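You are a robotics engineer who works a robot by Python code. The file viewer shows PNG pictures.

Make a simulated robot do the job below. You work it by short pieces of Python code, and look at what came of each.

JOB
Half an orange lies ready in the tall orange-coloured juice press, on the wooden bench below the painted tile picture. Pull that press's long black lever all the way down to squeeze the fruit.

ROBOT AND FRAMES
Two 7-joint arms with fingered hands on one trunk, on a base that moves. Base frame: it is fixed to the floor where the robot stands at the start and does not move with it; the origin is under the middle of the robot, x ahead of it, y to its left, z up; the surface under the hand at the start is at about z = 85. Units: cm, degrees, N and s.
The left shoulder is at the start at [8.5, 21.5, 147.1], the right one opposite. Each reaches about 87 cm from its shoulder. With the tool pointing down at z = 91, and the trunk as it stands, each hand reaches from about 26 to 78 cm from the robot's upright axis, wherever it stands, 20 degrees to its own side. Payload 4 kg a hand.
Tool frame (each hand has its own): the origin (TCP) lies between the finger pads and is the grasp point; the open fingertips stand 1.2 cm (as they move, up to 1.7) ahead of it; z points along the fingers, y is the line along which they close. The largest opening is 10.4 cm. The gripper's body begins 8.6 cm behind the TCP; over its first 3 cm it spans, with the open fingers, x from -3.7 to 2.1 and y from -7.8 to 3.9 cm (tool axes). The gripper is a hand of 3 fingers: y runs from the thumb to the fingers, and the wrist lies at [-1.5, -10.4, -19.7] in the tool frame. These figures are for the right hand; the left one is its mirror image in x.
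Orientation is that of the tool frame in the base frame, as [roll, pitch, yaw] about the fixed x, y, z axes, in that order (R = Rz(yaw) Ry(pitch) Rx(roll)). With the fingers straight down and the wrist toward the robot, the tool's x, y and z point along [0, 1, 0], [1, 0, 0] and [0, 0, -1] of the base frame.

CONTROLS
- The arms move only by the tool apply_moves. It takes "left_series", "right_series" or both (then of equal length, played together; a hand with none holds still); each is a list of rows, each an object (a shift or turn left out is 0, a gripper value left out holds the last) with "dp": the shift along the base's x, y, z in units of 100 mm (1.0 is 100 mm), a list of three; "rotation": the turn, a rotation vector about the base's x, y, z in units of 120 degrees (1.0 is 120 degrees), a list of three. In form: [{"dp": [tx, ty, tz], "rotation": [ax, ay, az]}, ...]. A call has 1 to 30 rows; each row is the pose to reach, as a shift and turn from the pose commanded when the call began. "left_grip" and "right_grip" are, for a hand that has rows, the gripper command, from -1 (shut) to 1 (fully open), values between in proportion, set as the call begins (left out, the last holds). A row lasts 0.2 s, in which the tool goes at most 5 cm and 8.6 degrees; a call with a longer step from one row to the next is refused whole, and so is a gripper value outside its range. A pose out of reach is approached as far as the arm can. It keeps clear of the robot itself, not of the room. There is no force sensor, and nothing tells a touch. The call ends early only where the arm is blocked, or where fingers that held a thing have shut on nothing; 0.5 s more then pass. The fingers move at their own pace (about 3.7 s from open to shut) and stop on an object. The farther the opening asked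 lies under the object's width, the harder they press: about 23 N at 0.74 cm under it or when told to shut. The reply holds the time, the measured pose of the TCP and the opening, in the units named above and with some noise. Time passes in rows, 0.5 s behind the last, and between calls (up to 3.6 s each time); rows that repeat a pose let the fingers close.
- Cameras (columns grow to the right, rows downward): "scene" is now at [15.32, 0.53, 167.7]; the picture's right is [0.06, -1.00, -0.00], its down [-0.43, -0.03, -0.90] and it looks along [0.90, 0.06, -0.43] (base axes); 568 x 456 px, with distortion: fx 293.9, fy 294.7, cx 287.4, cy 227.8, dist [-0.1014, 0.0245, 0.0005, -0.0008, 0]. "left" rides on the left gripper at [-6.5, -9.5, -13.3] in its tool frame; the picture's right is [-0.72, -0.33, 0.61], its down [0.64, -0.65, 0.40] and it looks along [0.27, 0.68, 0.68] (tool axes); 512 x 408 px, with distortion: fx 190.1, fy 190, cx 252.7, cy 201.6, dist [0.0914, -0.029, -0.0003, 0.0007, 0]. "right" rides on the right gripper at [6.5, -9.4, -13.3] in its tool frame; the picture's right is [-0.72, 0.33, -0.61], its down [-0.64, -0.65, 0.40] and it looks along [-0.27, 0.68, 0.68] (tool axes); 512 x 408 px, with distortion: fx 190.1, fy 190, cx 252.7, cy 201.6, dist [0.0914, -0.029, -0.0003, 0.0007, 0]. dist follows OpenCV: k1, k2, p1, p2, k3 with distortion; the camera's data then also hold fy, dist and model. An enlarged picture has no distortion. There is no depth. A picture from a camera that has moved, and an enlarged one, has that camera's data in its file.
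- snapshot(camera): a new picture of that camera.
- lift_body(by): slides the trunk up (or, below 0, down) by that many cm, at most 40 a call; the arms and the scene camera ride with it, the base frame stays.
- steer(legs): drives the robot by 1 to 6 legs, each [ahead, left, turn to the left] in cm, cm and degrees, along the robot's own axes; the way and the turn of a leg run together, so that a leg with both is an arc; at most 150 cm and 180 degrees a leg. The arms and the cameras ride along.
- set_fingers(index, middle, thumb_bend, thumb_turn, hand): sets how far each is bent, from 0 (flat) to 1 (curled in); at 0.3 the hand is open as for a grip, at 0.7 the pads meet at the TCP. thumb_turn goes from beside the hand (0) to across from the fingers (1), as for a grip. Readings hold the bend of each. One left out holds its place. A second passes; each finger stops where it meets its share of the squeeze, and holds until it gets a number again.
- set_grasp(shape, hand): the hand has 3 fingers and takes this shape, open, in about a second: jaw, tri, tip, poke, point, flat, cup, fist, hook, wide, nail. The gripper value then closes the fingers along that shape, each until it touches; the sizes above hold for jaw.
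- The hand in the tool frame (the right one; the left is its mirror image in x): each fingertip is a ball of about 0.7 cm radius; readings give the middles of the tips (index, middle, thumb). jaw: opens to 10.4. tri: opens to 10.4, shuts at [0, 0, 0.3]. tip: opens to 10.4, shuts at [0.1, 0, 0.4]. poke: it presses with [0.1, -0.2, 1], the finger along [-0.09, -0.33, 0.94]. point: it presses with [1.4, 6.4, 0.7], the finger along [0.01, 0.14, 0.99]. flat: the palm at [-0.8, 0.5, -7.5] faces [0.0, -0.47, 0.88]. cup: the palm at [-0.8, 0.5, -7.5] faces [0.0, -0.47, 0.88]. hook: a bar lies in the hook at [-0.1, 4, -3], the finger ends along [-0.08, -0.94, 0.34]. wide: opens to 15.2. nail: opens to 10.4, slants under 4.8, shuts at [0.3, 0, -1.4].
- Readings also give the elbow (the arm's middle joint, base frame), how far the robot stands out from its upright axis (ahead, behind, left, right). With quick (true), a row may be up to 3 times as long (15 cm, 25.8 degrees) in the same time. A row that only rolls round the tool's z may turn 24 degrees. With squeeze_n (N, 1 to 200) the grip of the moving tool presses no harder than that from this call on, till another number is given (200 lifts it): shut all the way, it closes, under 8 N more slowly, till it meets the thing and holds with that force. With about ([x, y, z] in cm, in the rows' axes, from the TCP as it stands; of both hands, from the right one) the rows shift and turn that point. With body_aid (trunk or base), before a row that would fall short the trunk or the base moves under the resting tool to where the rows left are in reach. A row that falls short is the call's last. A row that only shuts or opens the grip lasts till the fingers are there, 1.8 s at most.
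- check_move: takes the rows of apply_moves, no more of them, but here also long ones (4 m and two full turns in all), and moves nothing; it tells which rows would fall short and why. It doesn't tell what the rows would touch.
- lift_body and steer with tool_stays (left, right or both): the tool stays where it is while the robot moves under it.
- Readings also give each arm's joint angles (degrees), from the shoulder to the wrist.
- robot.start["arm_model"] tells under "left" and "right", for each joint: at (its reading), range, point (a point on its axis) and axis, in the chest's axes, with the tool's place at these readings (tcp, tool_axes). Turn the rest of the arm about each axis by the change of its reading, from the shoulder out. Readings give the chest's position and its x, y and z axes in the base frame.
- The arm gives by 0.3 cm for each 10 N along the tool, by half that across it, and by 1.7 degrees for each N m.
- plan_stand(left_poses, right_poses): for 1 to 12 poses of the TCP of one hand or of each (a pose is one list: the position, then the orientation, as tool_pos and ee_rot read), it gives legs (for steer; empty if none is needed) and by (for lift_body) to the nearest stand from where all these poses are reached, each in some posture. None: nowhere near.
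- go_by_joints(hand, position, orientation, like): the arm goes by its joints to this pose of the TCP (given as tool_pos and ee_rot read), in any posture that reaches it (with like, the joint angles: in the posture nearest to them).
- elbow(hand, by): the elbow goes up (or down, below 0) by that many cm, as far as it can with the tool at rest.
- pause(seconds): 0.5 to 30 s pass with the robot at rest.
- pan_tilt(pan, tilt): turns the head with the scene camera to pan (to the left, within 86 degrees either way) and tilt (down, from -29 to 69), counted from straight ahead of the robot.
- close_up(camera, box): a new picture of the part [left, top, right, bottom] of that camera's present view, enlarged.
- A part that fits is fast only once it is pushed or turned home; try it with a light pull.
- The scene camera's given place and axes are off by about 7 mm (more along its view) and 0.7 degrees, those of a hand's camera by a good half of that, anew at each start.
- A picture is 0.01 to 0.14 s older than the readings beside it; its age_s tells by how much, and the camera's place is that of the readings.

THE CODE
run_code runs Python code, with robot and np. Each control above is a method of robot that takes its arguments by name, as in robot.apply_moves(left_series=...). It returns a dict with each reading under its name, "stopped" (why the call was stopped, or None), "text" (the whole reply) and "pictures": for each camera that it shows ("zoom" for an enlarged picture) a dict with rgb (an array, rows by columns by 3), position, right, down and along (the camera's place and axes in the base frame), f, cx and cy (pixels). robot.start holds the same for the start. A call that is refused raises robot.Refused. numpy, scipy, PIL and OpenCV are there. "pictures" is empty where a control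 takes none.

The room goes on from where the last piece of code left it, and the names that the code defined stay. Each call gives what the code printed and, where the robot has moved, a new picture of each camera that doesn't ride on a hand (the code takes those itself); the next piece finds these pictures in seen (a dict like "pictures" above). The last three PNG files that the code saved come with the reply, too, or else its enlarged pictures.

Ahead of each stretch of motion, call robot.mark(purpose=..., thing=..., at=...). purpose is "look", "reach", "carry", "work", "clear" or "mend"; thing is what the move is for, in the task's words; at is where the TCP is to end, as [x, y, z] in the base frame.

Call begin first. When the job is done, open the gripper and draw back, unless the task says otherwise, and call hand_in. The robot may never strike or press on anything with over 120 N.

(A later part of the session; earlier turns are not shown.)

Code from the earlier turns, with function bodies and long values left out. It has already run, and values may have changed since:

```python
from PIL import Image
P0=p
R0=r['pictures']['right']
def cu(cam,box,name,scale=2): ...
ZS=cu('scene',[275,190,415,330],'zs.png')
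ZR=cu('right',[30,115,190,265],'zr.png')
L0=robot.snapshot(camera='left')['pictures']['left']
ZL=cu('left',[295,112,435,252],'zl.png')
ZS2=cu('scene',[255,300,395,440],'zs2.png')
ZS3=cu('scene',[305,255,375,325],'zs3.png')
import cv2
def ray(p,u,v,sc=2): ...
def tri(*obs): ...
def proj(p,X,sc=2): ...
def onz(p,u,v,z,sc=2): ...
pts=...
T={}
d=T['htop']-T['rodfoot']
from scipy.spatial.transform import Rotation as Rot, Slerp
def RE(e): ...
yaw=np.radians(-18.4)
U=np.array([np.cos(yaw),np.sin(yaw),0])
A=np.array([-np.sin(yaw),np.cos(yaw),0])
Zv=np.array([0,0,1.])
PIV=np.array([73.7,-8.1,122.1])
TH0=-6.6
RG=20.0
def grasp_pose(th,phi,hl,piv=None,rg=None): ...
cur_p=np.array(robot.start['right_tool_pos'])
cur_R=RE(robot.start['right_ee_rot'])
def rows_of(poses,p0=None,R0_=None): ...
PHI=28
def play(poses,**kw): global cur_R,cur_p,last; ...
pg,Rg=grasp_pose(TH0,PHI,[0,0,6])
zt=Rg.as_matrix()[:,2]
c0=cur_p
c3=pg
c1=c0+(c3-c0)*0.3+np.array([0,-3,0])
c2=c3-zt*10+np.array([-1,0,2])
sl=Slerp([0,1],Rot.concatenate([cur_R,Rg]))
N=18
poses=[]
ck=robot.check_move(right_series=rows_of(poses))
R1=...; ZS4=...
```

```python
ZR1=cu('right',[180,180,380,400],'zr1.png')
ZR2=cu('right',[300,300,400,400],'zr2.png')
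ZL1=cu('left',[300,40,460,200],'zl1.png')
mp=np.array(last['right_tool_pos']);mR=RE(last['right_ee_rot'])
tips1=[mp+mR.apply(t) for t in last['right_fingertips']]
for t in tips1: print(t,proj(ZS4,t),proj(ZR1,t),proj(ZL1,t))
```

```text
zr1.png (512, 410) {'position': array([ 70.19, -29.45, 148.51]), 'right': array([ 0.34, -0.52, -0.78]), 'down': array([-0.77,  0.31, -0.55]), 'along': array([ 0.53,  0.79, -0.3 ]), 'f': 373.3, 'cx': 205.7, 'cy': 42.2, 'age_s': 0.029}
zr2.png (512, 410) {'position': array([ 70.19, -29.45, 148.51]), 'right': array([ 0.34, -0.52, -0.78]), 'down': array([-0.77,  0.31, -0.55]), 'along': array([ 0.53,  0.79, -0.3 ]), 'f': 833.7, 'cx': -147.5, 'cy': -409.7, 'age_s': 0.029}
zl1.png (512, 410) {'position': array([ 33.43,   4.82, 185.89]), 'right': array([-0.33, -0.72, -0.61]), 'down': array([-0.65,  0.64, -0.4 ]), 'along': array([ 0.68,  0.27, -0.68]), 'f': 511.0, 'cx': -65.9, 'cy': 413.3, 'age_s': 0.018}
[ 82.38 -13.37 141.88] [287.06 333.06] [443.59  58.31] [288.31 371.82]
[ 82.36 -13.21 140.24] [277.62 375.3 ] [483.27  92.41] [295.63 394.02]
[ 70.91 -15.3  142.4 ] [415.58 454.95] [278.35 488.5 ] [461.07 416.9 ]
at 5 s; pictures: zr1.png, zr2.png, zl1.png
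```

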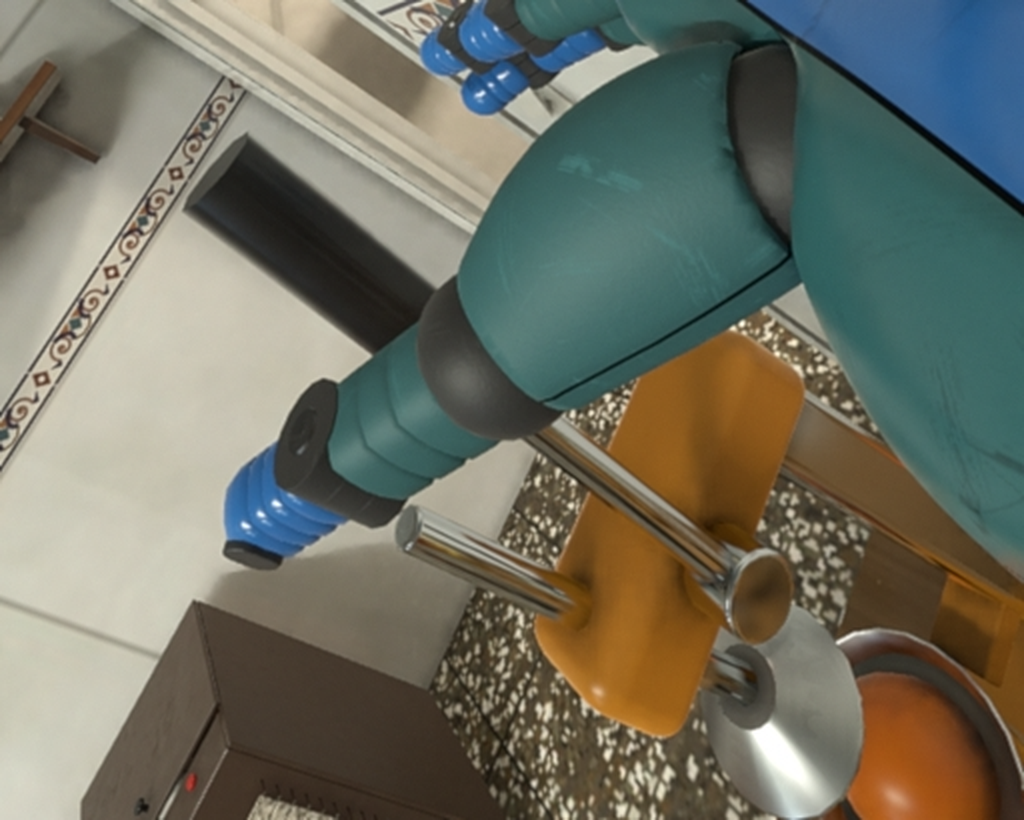

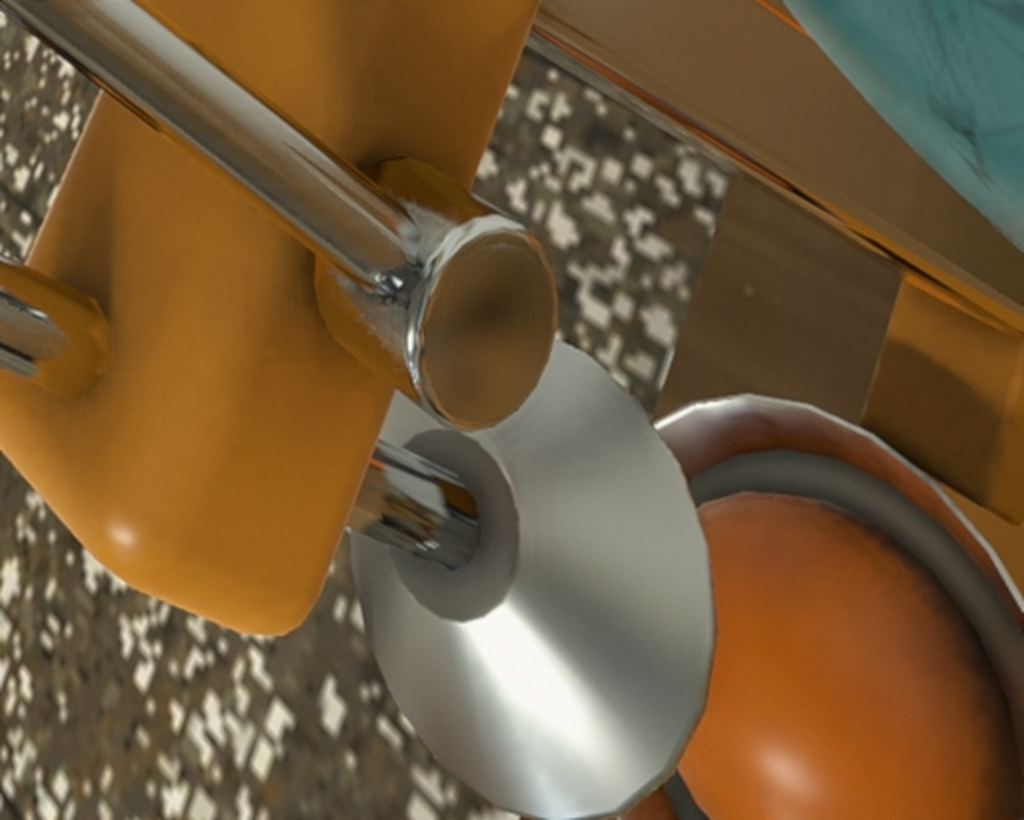

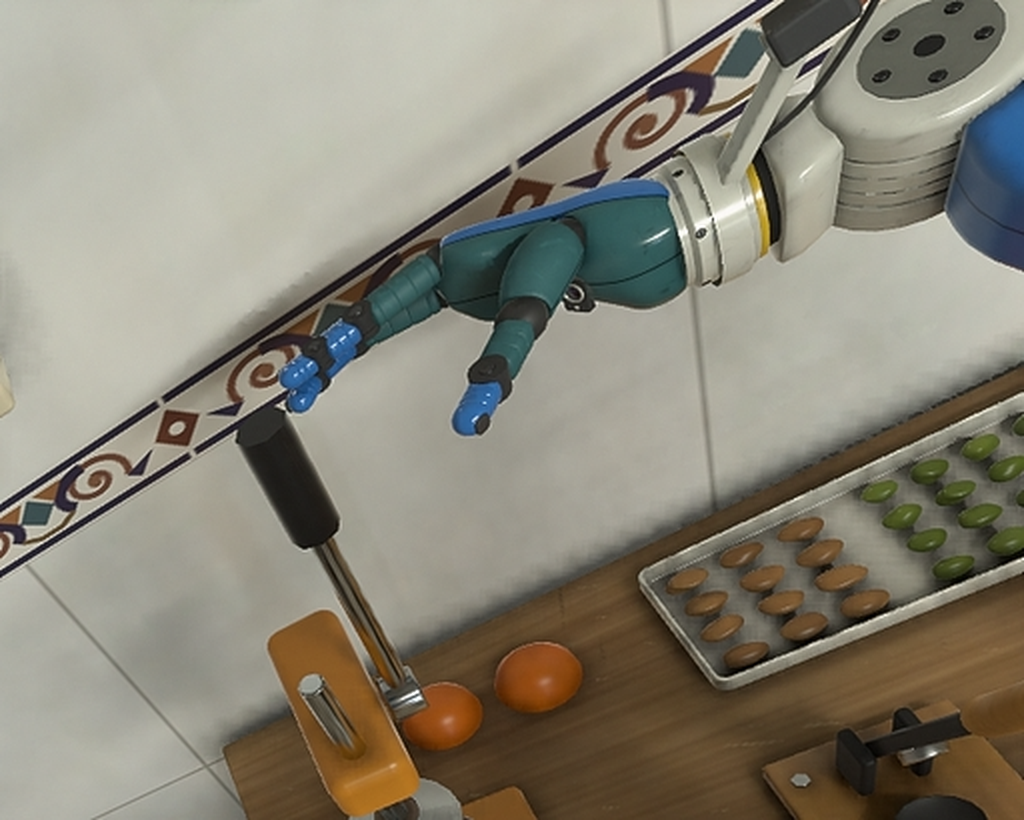

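```python
from scipy.optimize import least_squares
for p_ in (ZS,ZS2,ZS3,ZS4,P0): p_['cam']=0
for p_ in (ZR,ZR1,ZR2,R0,R1): p_['cam']=1
for p_ in (ZL,ZL1,L0): p_['cam']=2
obs={k:list(v) for k,v in pts.items()}
obs['htop']+=[(ZR1,216,171),(ZS4,234,281),(ZL1,262,426)]
obs['hubend']+=[(ZR2,485,324)]
obs['ramtop']+=[(ZR1,407,527),(ZL1,312,686),(ZS4,39,706)]
obs['ramfoot']+=[(ZR1,573,603)]
obs['rodfoot']+=[(ZR2,398,248)]
obs['cone']=[(ZS2,533,193),(ZR,398,455),(ZL,471,521),(ZR2,533,570)]
obs['cup']=[(ZS2,525,354),(ZR,388,520),(ZL,508,575)]
obs['dia1']=[(ZS,107,151)]
del obs['dia1']
obs['dia2']=[(ZR,941,143),(ZL,219,81),(ZL1,176,428)]
known=[(tips1[0],[(ZS4,327,322),(ZR1,441,55),(ZL1,292,377)]),(tips1[1],[(ZS4,317,368),(ZR1,481,94),(ZL1,299,399)]),(tips1[2],[(ZS4,467,445),(ZL1,467,421)])]
def corr(p,c):
    c=c[p['cam']*6:p['cam']*6+6]
    M=np.stack([p['right'],p['down'],p['along']],1)
    M2=M@Rot.from_rotvec(np.radians(c[3:])).as_matrix()
    q=dict(p);q['position']=p['position']+M@c[:3];q['right'],q['down'],q['along']=M2.T
    return q
def solve(obs,known):
    keys=list(obs)
    sig=np.array([.5,.5,.9,.6,.6,.6]+[.3,.3,.4,.35,.35,.35]*2)
    def res(x):
        c=x[:18];X=x[18:].reshape(-1,3);out=list(c/sig)
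        for P,ob in list(zip(X,[obs[k] for k in keys]))+known:
            for p,u,v in ob:
                dist=np.linalg.norm(P-p['position'])
                out+=list((proj(corr(p,c),P)-[u,v])/(2*p['f'])/np.hypot(0.002,0.1/dist))
        return np.array(out)
    x0=np.r_[np.zeros(18),np.concatenate([tri(*obs[k])[0] for k in keys])]
    s=least_squares(res,x0,loss='soft_l1')
    print('cost',s.cost,'max',np.abs(s.fun).max());print(s.x[:18].reshape(3,6))
    return s.x[:18],dict(zip(keys,s.x[18:].reshape(-1,3)))
C,T2=solve(obs,known)
for k in T2: print(k,T2[k],tri(*[(corr(p,C),u,v) for p,u,v in obs[k]])[1])
d=T2['BR']-T2['FR'];print(np.degrees(np.arctan2(d[1],d[0])),np.linalg.norm(d))
d=T2['FL']-T2['FR'];print(np.degrees(np.arctan2(d[1],d[0]))-90,np.linalg.norm(d))
d=T2['htop']-T2['rodfoot'];print(d,np.linalg.norm(d),d@U,d@A,np.degrees(np.arctan2(d@U,d[2])))
d=T2['htop']-T2['hubend'];print(d,d@U,d@A,np.degrees(np.arctan2(d@U,d[2])))
print('dia',86/2/ZS4['f']*((T2['htop']-ZS4['position'])@ZS4['along']))
```

```text
cost 13.495293401244787 max 1.5418602575562979
[[-0.41  0.1   0.92 -0.16 -0.63  0.07]
 [ 0.01 -0.09  0.62 -0.47  0.31 -0.29]
 [ 0.02 -0.1   0.2   0.24 -0.19 -0.02]]
htop [ 77.73  -9.2  144.96] [0.04, 0.05, 0.05, 0.04, 0.06, 0.03]
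hbot [ 76.77  -8.92 136.98] [0.06, 0.05, 0.08]
hubend [ 74.67  -9.17 120.77] [0.1, 0.11, 0.22, 0.05]
rodfoot [ 75.24  -8.36 121.97] [0.06, 0.09, 0.02, 0.04]
ramtop [ 72.33  -3.22 131.75] [0.04, 0.06, 0.02, 0.02, 0.1, 0.05]
ramfoot [ 72.42  -3.25 123.42] [0.14, 0.1, 0.05, 0.15]
FL [66.47  7.13 85.51] [0.12, 0.15, 0.09]
FR [61.24 -8.67 85.95] [0.1, 0.14, 0.04]
BR [ 81.77 -15.43  86.25] [0.06, 0.16, 0.18]
benchBL [106.75   1.3   85.  ] [0.04, 0.04]
or3 [ 89.2  -24.19  85.9 ] [0.05, 0.06, 0.02]
cone [ 72.24  -3.38 110.84] [0.07, 0.13, 0.06, 0.14]
cup [ 71.98  -3.42 101.67] [0.06, 0.04, 0.09]
dia2 [104.41 -11.9  126.52] [0.06, 0.05, 0.08]
-18.23030861026453 21.619611269423967
-18.337153315306637 16.650144894130058
[ 2.49 -0.84 22.99] 23.138265459165616 2.6293541822801183 -0.010026934158060037 6.524994001630047
[ 3.06 -0.04 24.2 ] 2.9149034549328237 0.9306901232393323 6.869259245403754
dia 2.873390609900821
at 5 s; pictures: none, as the robot has not moved
```

```python
S4=corr(ZS4,C);L1=corr(ZL1,C);RR1=corr(ZR1,C)
for k,ob in {'iMCP':[(S4,590,330),(L1,438,262)],'iPIP':[(S4,455,325),(L1,360,322)],'iDIP':[(S4,378,323),(L1,320,355)],
 'tbase':[(S4,750,385),(L1,562,232),(RR1,770,140)],'tMCP':[(S4,625,412),(L1,521,315),(RR1,500,355)],'tIP':[(S4,533,430),(L1,489,378),(RR1,345,455)]}.items():
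    x,e=tri(*ob);print(k,mR.inv().apply(x-mp),e)
yaw=np.radians(-18.3)
U=np.array([np.cos(yaw),np.sin(yaw),0]); A=np.array([-np.sin(yaw),np.cos(yaw),0])
PIV=T2['hubend']+0.93*A+np.array([0.05,0,-0.1]);TH0=-6.8;RG=20.5
print(PIV, mR.inv().apply((T2['htop']+T2['hbot'])/2-mp))
poses=[grasp_pose(TH0,PHI,[0,0.3,-4])]+[grasp_pose(t,PHI,[0,0.3,-4]) for t in range(10,151,10)]
print(robot.check_move(right_series=rows_of(poses))['text'])
```

```text
iMCP [ 1.22  2.72 -7.75] [0.08, 0.08]
iPIP [ 0.89  4.41 -3.72] [0.07, 0.07]
iDIP [ 0.76  5.12 -1.29] [0.01, 0.01]
tbase [ 1.26 -3.06 -9.91] [0.36, 0.31, 0.12]
tMCP [ 0.53 -4.21 -5.54] [0.09, 0.18, 0.1]
tIP [ 0.2  -5.23 -2.14] [0.07, 0.1, 0.05]
[ 75.02  -8.28 120.67] [-1.04  1.54  5.28]
right hand would fall short: row 16 (row 16: joint 7 at its end (1 is at the shoulder); short by 2.9 cm and 8.0 degrees; the last pose is in reach with the trunk moved by -15.0 cm; with body_aid the robot looks for a place from which the rows are in reach)
right fingertips at the last pose, as now bent (base frame): [[64.6, 2.1, 104.0], [65.4, 2.0, 105.5], [71.6, -6.1, 99.3]]
at 5 s; pictures: scene
```

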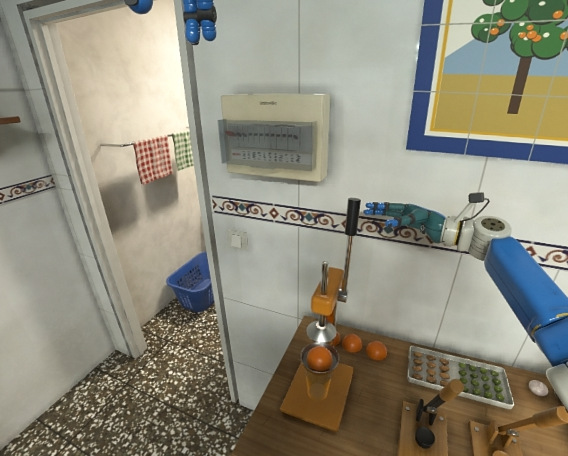

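```python
HL=[0,0.25,-4.7]
g,Rg=grasp_pose(TH0,PHI,HL)
zt=Rg.as_matrix()[:,2]
c0=cur_p;c2=g;c1=g-zt*6
sl=Slerp([0,1],Rot.concatenate([cur_R,Rg]))
poses=[]
for i in range(1,9):
    t=i/8;s=t*t*(3-2*t)
    poses.append(((1-s)**2*c0+2*s*(1-s)*c1+s*s*c2,sl(s)))
robot.mark(purpose='reach',thing="the juice press's long black lever",at=g.tolist())
r=play(poses,right_grip=0.2)
if r['stopped'] is None:
    r=play([(g,Rg)],right_grip=-1)
ZS5=cu('scene',[300,175,430,305],'zs5.png')
ZL2=cu('left',[290,80,410,200],'zl2.png')
R2=robot.snapshot(camera='right')['pictures']['right']
Image.fromarray(R2['rgb']).resize((1024,816),Image.LANCZOS).save('r2.png')
```

```text
max step 1.94 0.04
stopped None t 6.8 pos [ 76.05  -4.21 141.43] err [-0.25  0.25  0.12] rot err [-0.03 -0.2  -0.3 ]
right_opening 6.1
right_bend [0.46, 0.46, 0.47, 1.0]
right_fingertips [[0.54, 3.79, 0.36], [-1.06, 3.74, 0.42], [-0.01, -3.93, 0.31]]
right_joint angles [61.2, 30.7, -24.9, 52.8, 123.0, -48.4, 26.2]
right_elbow [37.37, -32.02, 134.39]
chest position [0.33, -0.06, 143.58]
max step 0.0 0.0
stopped None t 9.6 pos [ 76.12  -3.85 141.42] err [-0.18  0.61  0.11] rot err [-0.22 -0.14  0.41]
right_opening 0.03
right_bend [0.7, 0.72, 0.71, 1.0]
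right_fingertips [[0.62, 0.13, 0.21], [-1.09, 0.11, 0.22], [-0.1, -0.73, 0.2]]
right_joint angles [61.6, 30.4, -25.0, 52.2, 123.1, -49.0, 26.0]
right_elbow [37.75, -31.63, 134.7]
chest position [0.49, 0.17, 143.6]
zs5.png (568, 453) {'position': array([ 15.53,   0.87, 167.66]), 'right': array([ 0.06, -1.  ,  0.  ]), 'down': array([-0.43, -0.03, -0.9 ]), 'along': array([ 0.9 ,  0.06, -0.43]), 'f': 996.8, 'cx': 12.9, 'cy': 183.7, 'age_s': 0.047}
zl2.png (512, 410) {'position': array([ 33.57,   5.16, 186.07]), 'right': array([-0.33, -0.72, -0.61]), 'down': array([-0.65,  0.64, -0.4 ]), 'along': array([ 0.68,  0.27, -0.68]), 'f': 670.4, 'cx': -72.5, 'cy': 414.9, 'age_s': 0.04}
at 10 s; pictures: scene, zs5.png, zl2.png, r2.png
```

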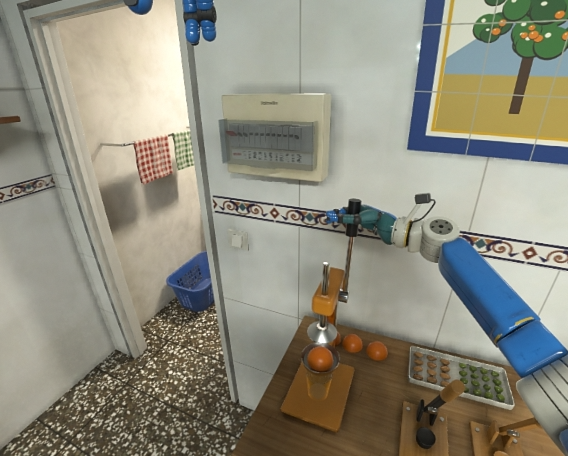

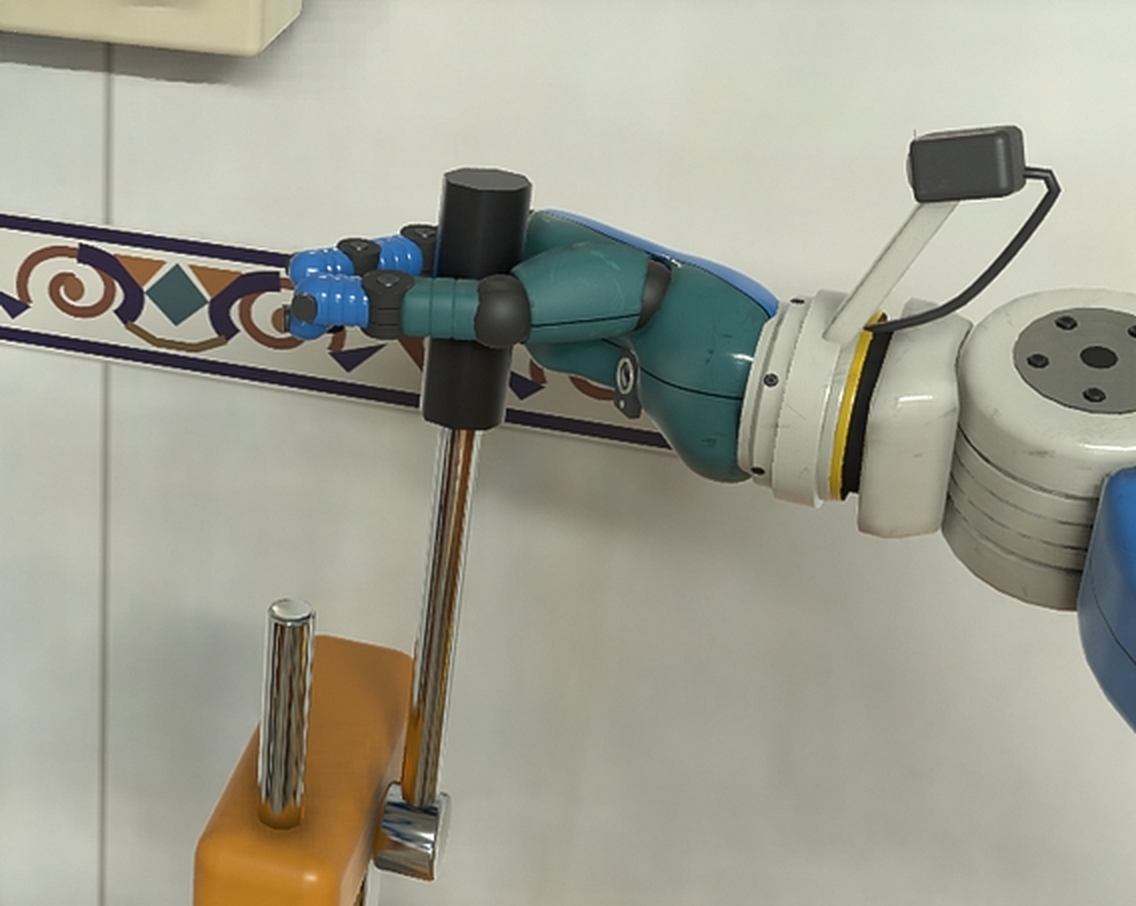

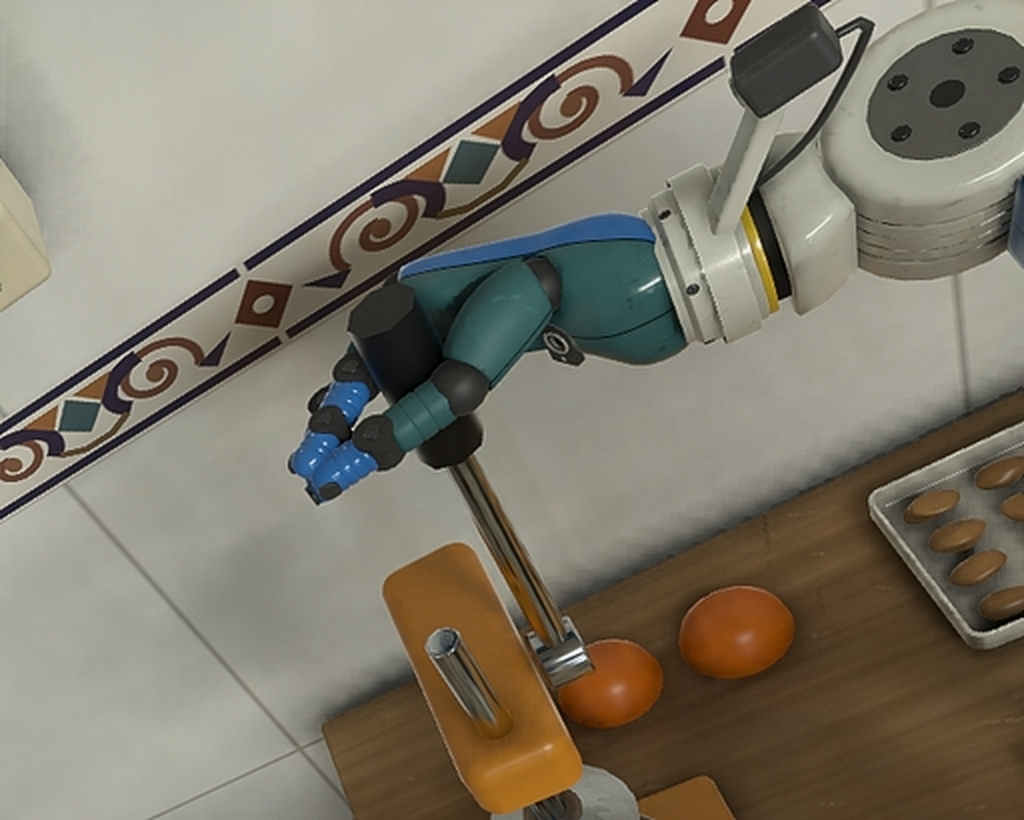

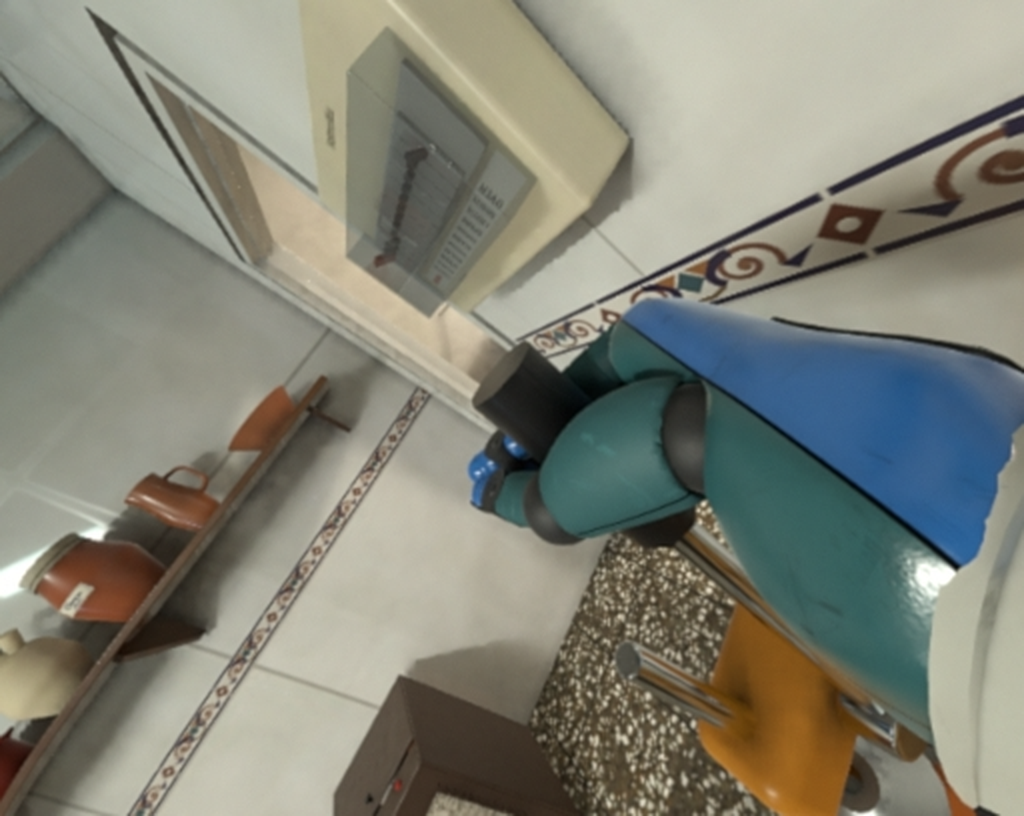

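```python
HL=[0,0.25,-5.0]
def arc(t0,t1,n):
    s=np.linspace(0,1,n+1)[1:]
    s=0.4*s+0.6*s*s*(3-2*s)
    return [grasp_pose(t0+(t1-t0)*x,PHI,HL) for x in s]
def state(r):
    mp=np.array(r['right_tool_pos']);mR=RE(r['right_ee_rot'])
    h=mp+mR.apply(HL)-PIV
    print('handle angle %.1f r %.2f side %.2f'%(np.degrees(np.arctan2(-h@U,h[2])),np.hypot(h@U,h[2]),h@A))
robot.mark(purpose='work',thing="the juice press's long black lever",at=grasp_pose(75,PHI,HL)[0].tolist())
r=play(arc(TH0,75,18));state(r)
ZS6=cu('scene',[255,255,425,425],'zs6.png')
ZL3=cu('left',[320,140,440,260],'zl3.png')
R3=robot.snapshot(camera='right')['pictures']['right']
Image.fromarray(R3['rgb']).resize((1024,816),Image.LANCZOS).save('r3.png')
```

```text
max step 2.12 5.89
stopped None t 14.1 pos [ 56.91   2.6  123.65] err [-0.02  0.38  0.16] rot err [-0.09  0.35 -0.15]
right_opening 0.03
right_bend [0.71, 0.72, 0.71, 1.0]
right_fingertips [[0.62, 0.13, 0.21], [-1.0, 0.07, 0.2], [-0.28, -0.41, 0.04]]
right_joint angles [21.2, 19.9, -17.9, 94.8, 110.5, -43.1, -58.3]
right_elbow [22.06, -31.46, 116.42]
chest position [0.42, 0.1, 143.69]
handle angle 74.6 r 20.68 side 0.36
zs6.png (568, 453) {'position': array([ 15.33,   0.67, 167.69]), 'right': array([ 0.06, -1.  ,  0.  ]), 'down': array([-0.43, -0.03, -0.9 ]), 'along': array([ 0.9 ,  0.06, -0.43]), 'f': 729.4, 'cx': 143.3, 'cy': -67.6, 'age_s': 0.016}
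zl3.png (512, 410) {'position': array([ 33.43,   4.89, 186.06]), 'right': array([-0.33, -0.72, -0.61]), 'down': array([-0.65,  0.64, -0.4 ]), 'along': array([ 0.68,  0.27, -0.68]), 'f': 661.3, 'cx': -166.3, 'cy': 210.0, 'age_s': 0.043}
at 14 s; pictures: scene, zs6.png, zl3.png, r3.png
```

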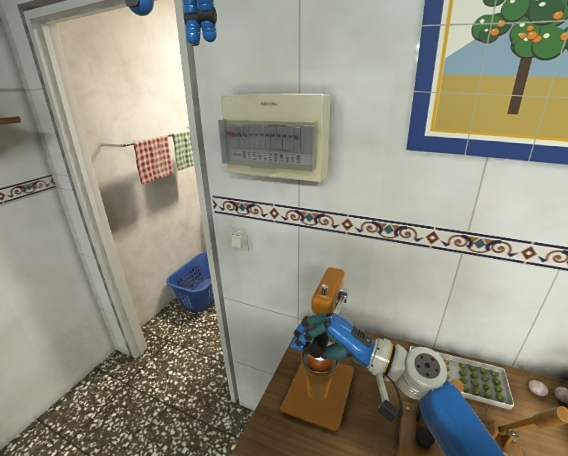

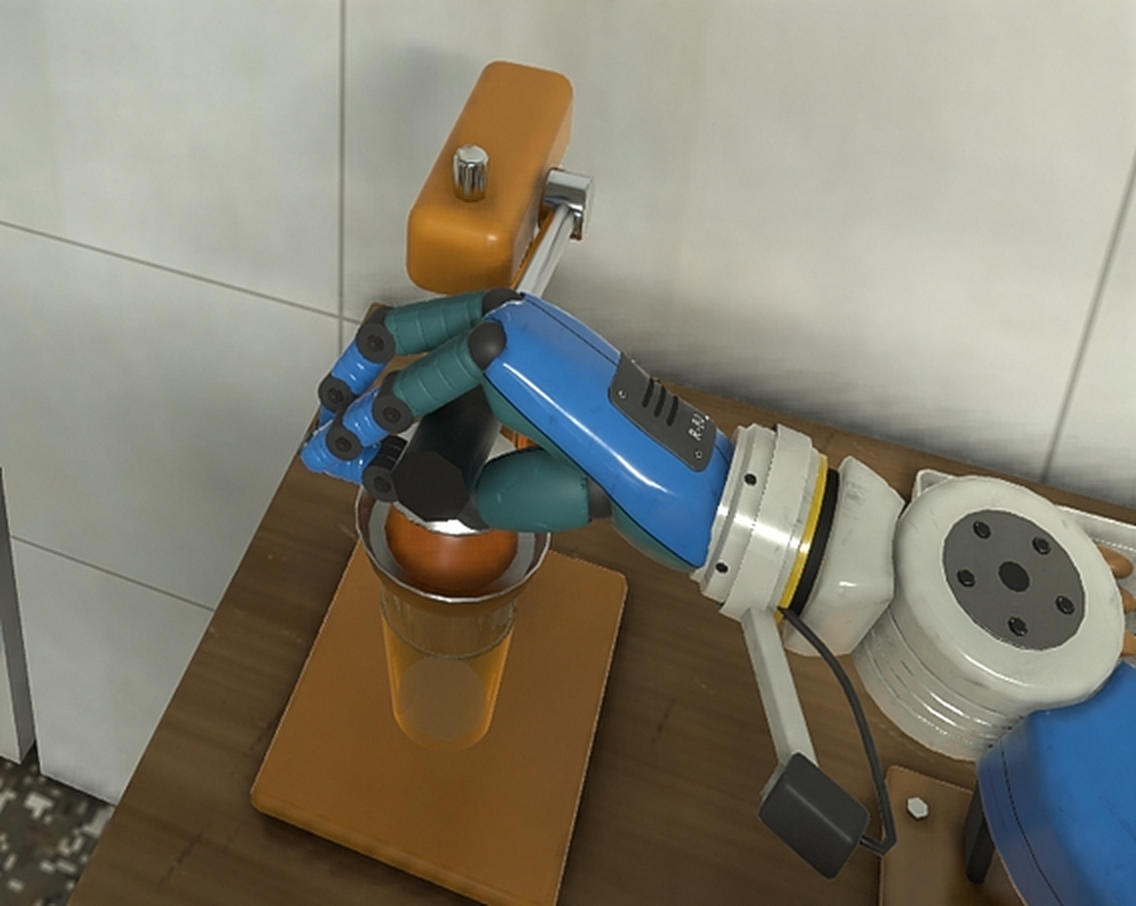

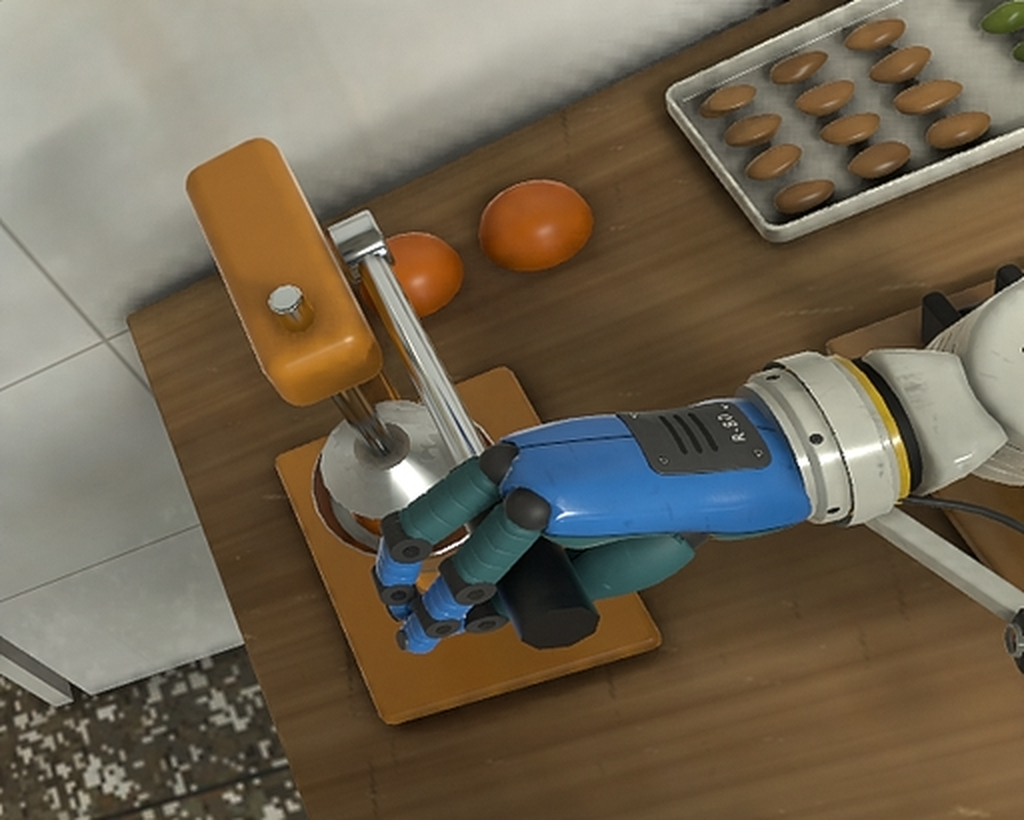

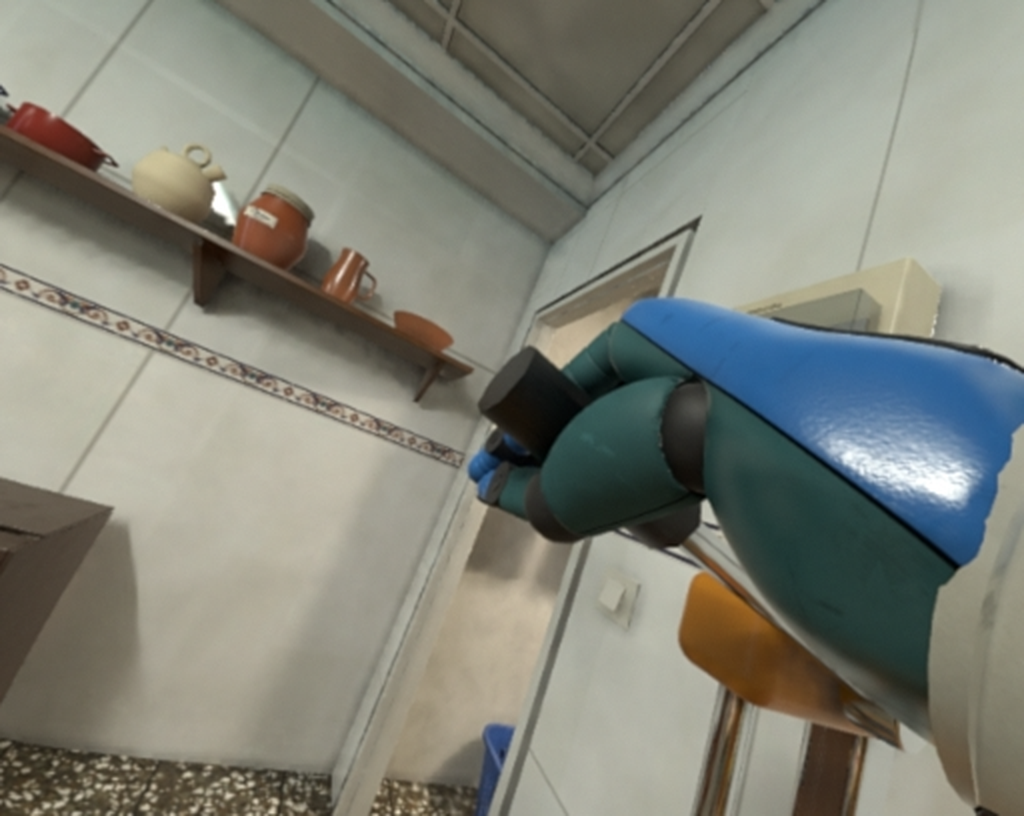

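```python
print('ram',tri((corr(ZS6,C),471,153),(corr(ZL3,C),286,299)))
print('htop',tri((corr(ZS6,C),432,484),(corr(ZL3,C),561,627)))
h=tri((corr(ZS6,C),432,484),(corr(ZL3,C),561,627))[0]-PIV;print(np.degrees(np.arctan2(-h@U,h[2])),np.hypot(h@U,h[2]),h@A)
print('FL',tri((corr(ZS6,C),250,799),(corr(ZL3,C),387,722)))
print('knob1',tri((corr(P0,C),1140,965,2.5),(corr(R0,C),245,603),(corr(L0,C),984,352)))
print('knob2',tri((corr(P0,C),1410,1032,2.5),(corr(R0,C),331,716)))
for t in (90,100,110,120):
    p,R=grasp_pose(t,PHI,HL);print(t,p,'wrist',p+R.apply([-1.5,-10.4,-19.7]),'cam',p+R.apply([6.5,-9.4,-13.3]))
```

```text
Traceback (most recent call last):
  File "code12", line 2, in <module>
    print('ram',tri((corr(ZS6,C),471,153),(corr(ZL3,C),286,299)))
                     ~~~~^^^^^^^
  File "code8", line 19, in corr
    c=c[p['cam']*6:p['cam']*6+6]
        ~^^^^^^^
KeyError: 'cam'
at 14 s; pictures: none, as the robot has not moved
```

```python
_cu=cu
def cu(cam,box,name,scale=2):
    z=robot.close_up(camera=cam,box=box)['pictures']['zoom']
    h,w=z['rgb'].shape[:2]
    Image.fromarray(z['rgb']).resize((w*scale,h*scale),Image.LANCZOS).save(name)
    z['cam']={'scene':0,'right':1,'left':2}[cam];return z
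ZS6['cam']=0;ZL3['cam']=2
print('ram',tri((corr(ZS6,C),471,153),(corr(ZL3,C),286,299)))
print('htop',tri((corr(ZS6,C),432,484),(corr(ZL3,C),561,627)))
h=tri((corr(ZS6,C),432,484),(corr(ZL3,C),561,627))[0]-PIV;print(np.degrees(np.arctan2(-h@U,h[2])),np.hypot(h@U,h[2]),h@A)
print('FL',tri((corr(ZS6,C),250,799),(corr(ZL3,C),387,722)))
print('knob1',tri((corr(P0,C),1140,965,2.5),(corr(R0,C),245,603),(corr(L0,C),984,352)))
print('knob2',tri((corr(P0,C),1410,1032,2.5),(corr(R0,C),331,716)))
for t in (90,100,110,120):
    p,R=grasp_pose(t,PHI,HL);print(t,p,'wrist',p+R.apply([-1.5,-10.4,-19.7]),'cam',p+R.apply([6.5,-9.4,-13.3]))
```

```text
ram (array([ 72.1 ,  -3.27, 125.73]), [0.09, 0.09])
htop (array([ 52.32,  -1.08, 126.46]), [0.08, 0.08])
76.32859384920894 24.50153529195184 -0.29026540141963963
FL (array([66.08,  7.12, 86.18]), [0.13, 0.13])
knob1 (array([ 53.8 , -28.91, 116.08]), [0.07, 0.18, 0.17])
knob2 (array([ 48.2 , -46.13, 116.58]), [0.07, 0.07])
90 [ 56.9    2.23 118.1 ] wrist [ 51.33 -19.39 118.16] cam [ 45.66 -11.06 116.04]
100 [ 57.62   2.   114.58] wrist [ 52.02 -19.61 114.9 ] cam [ 46.81 -11.44 111.42]
110 [ 58.91   1.57 111.24] wrist [ 53.23 -20.02 111.82] cam [ 48.71 -12.07 107.09]
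120 [ 60.73   0.97 108.19] wrist [ 54.94 -20.58 109.  ] cam [ 51.29 -12.93 103.16]
at 14 s; pictures: none, as the robot has not moved
```

```python
AM=robot.start['arm_model']['right']
def fk(q,r=None):
    r=last if r is None else r
    Rm=np.eye(3);t=np.zeros(3);P=[];AX=[]
    for i in range(7):
        p=np.array(AM['point'][i]);a=np.array(AM['axis'][i]);a=a/np.linalg.norm(a)
        P.append(Rm@p+t);AX.append(Rm@a)
        Ri=Rot.from_rotvec(a*np.radians(q[i]-AM['at'][i])).as_matrix()
        t=t+Rm@(p-Ri@p);Rm=Rm@Ri
    Cx=np.array(r['chest axes']).T;cp=np.array(r['chest position'])
    return np.array([Cx@p+cp for p in P]),np.array([Cx@a for a in AX]),Cx@(Rm@np.array(AM['tcp'])+t)+cp,Cx@Rm@np.array(AM['tool_axes']).T
q=np.array(last['right_joint angles']);Pj,AX,tp,tR=fk(q);print(Pj,AX,tp,last['right_tool_pos'])
K1=np.array([53.8,-28.91,116.08]);K2=np.array([48.2,-46.13,116.58])
def segd(p,a,b):
    s=np.clip((p-a)@(b-a)/((b-a)@(b-a)),0,1);return np.linalg.norm(p-a-s*(b-a))
def ik(p,R,q0):
    def f(q):
        _,_,tp,tR=fk(q)
        return np.r_[(tp-p)*10,(Rot.from_matrix(tR)*R.inv()).as_rotvec(degrees=True)*5,(q-q0)*0.02]
    return least_squares(f,q0).x
print('now',segd(K1,Pj[3],Pj[5]),segd(K1,Pj[5],Pj[6]),segd(K2,Pj[3],Pj[5]),K1-Pj[5],(K1-Pj[5])@AX[5])
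plan=[(76,35),(78,45),(82,55),(88,62),(95,65),(105,65),(115,65)]
qq=q
for t,f in plan:
    qq=ik(*grasp_pose(t,f,HL),qq);Pj_,AX_,_,_=fk(qq)
    print(t,f,qq,'j6',Pj_[5],'elb',Pj_[3],'d1 %.1f d2 %.1f'%(segd(K1,Pj_[4],Pj_[5]),segd(K2,Pj_[4],Pj_[5])))
print(robot.check_move(right_series=rows_of([grasp_pose(t,f,HL) for t,f in plan]))['text'])
ZL4=cu('left',[400,120,512,240],'zl4.png');print(proj(corr(ZL4,C),K1))
ZS7=cu('scene',[380,330,568,456],'zs7.png');print(proj(corr(ZS7,C),K1))
```

```text
[[  7.08 -15.32 143.79]
 [  7.83 -22.28 143.93]
 [ 11.29 -25.36 135.52]
 [ 22.06 -31.38 116.59]
 [ 32.17 -27.98 117.08]
 [ 50.86 -18.91 123.55]
 [ 52.78 -13.83 124.36]] [[ 0.   -0.96  0.3 ]
 [-0.93 -0.11 -0.35]
 [ 0.36 -0.32 -0.88]
 [ 0.27 -0.86  0.43]
 [ 0.86  0.42  0.3 ]
 [ 0.31  0.03 -0.95]
 [ 0.35  0.92  0.15]] [ 56.49   2.74 123.83] [56.91, 2.6, 123.65]
now 12.49822697058347 12.821421309153274 24.24318557391 [  2.94 -10.    -7.47] 7.678072865464748
76 35 [ 23.95  24.26 -20.19  94.53 107.29 -44.49 -53.67] j6 [ 51.74 -19.75 124.95] elb [ 23.44 -33.34 118.09] d1 11.9 d2 21.7
78 45 [ 27.97  29.63 -24.44  95.84 100.78 -46.18 -45.46] j6 [ 52.31 -19.7  127.4 ] elb [ 25.24 -35.54 120.35] d1 12.9 d2 20.3
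82 55 [ 31.72  33.49 -28.84  96.92  93.43 -48.64 -39.69] j6 [ 52.55 -18.97 129.18] elb [ 26.76 -36.91 122.38] d1 14.0 d2 19.6
88 62 [ 33.37  35.28 -32.58  97.93  85.96 -49.19 -37.99] j6 [ 52.13 -17.94 129.31] elb [ 27.34 -37.48 123.28] d1 14.6 d2 19.6
95 65 [ 32.68  35.55 -35.14  98.34  79.57 -46.8  -40.3 ] j6 [ 51.33 -17.21 127.81] elb [ 26.95 -37.6  123.02] d1 14.3 d2 19.8
105 65 [ 30.08  34.64 -37.31  96.69  74.72 -40.21 -49.15] j6 [ 50.44 -16.92 124.28] elb [ 25.75 -37.35 121.85] d1 13.2 d2 20.2
115 65 [ 28.42  33.33 -39.37  92.89  72.51 -32.92 -60.03] j6 [ 50.14 -16.82 120.64] elb [ 24.98 -36.81 120.92] d1 12.2 d2 20.6
every row is in reach
right fingertips at the last pose, as now bent (base frame): [[59.4, -0.7, 107.5], [60.7, -1.2, 108.3], [59.9, -1.4, 107.8]]
[772.68 386.18]
[440.01 447.02]
at 14 s; pictures: scene, zl4.png, zs7.png
```

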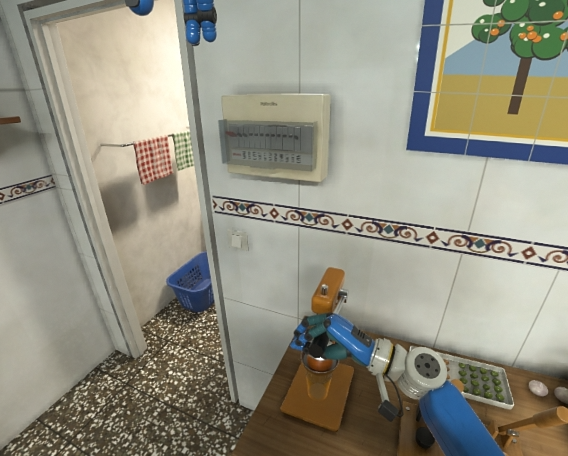

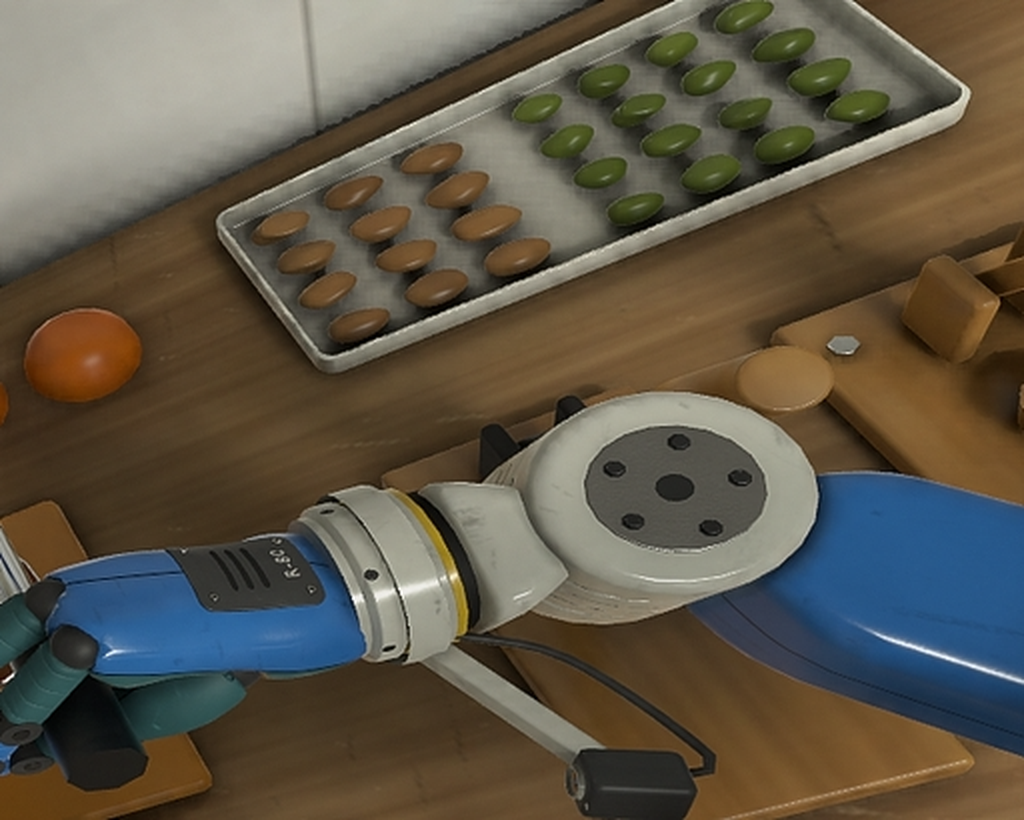

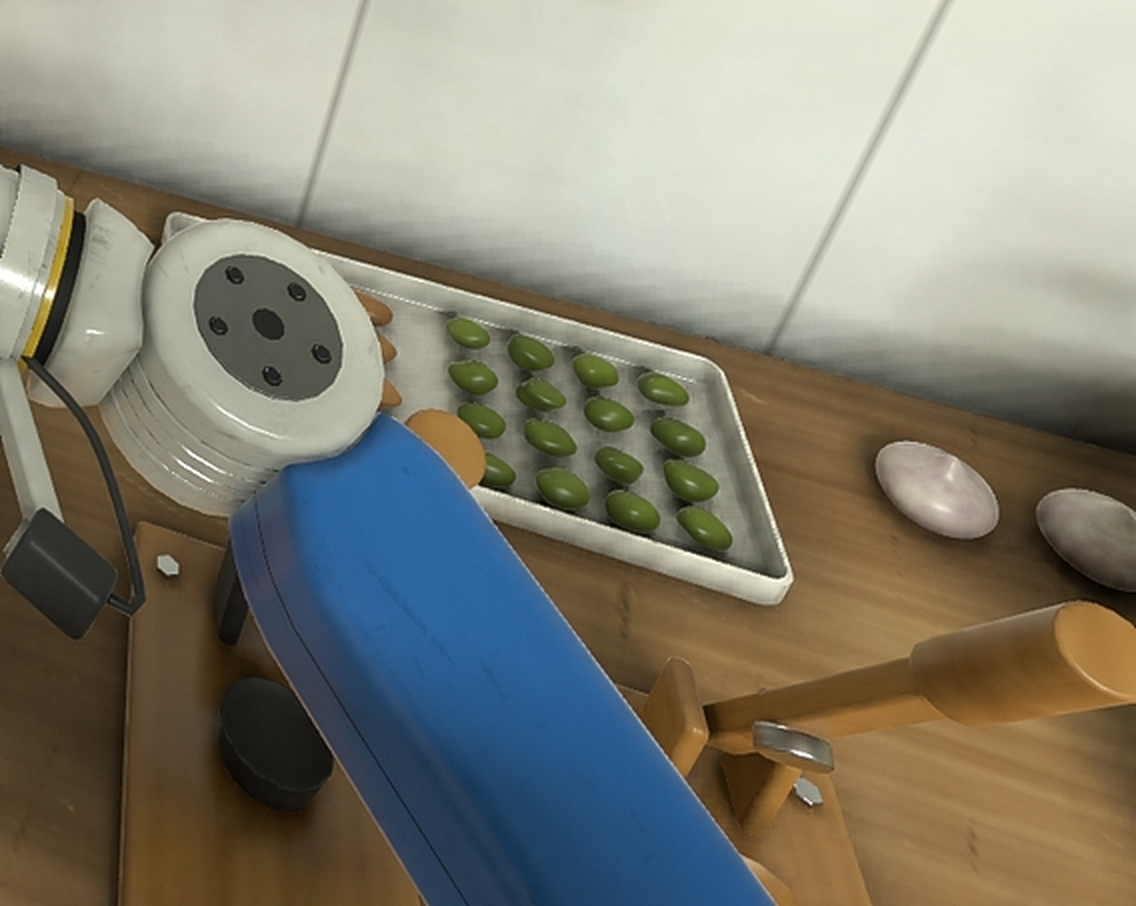

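```python
def arc2(t0,t1,f0,f1,n):
    s=np.linspace(0,1,n+1)[1:]
    s=0.5*s+0.5*s*s*(3-2*s)
    return [grasp_pose(t0+(t1-t0)*x,f0+(f1-f0)*min(1,x*1.3),HL) for x in s]
def look(n):
    Pj,_,_,_=fk(np.array(last['right_joint angles']));print('clear',segd(K1,Pj[4],Pj[5]),Pj[5])
    a=cu('scene',[265,262,425,422],f'zs{n}.png');b=cu('left',[320,150,430,260],f'zl{n}.png')
    c=robot.snapshot(camera='right')['pictures']['right'];c['cam']=1
    Image.fromarray(c['rgb']).resize((1024,816),Image.LANCZOS).save(f'r{n}.png')
    return a,b,c
robot.mark(purpose='work',thing="the juice press's long black lever",at=grasp_pose(91,45,HL)[0].tolist())
r=play(arc2(75,91,28,45,7));state(r);PHI=45
V8=look(8)
```

```text
max step 1.3 4.85
stopped None t 16.0 pos [ 56.74   2.14 117.52] err [0.07 0.82 0.92] rot err [-1.08  0.57 -0.02]
right_opening 0.03
right_bend [0.7, 0.72, 0.72, 1.0]
right_fingertips [[0.65, 0.24, 0.39], [-1.13, 0.17, 0.27], [-0.12, -0.33, 0.07]]
right_joint angles [25.5, 28.1, -26.1, 95.4, 97.5, -43.7, -59.3]
right_elbow [24.17, -35.31, 119.07]
chest position [0.13, 0.54, 143.69]
handle angle 88.2 r 20.69 side 0.88
clear 12.833372763884142 [ 50.96 -18.32 124.79]
at 16 s; pictures: scene, zs8.png, zl8.png, r8.png
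```

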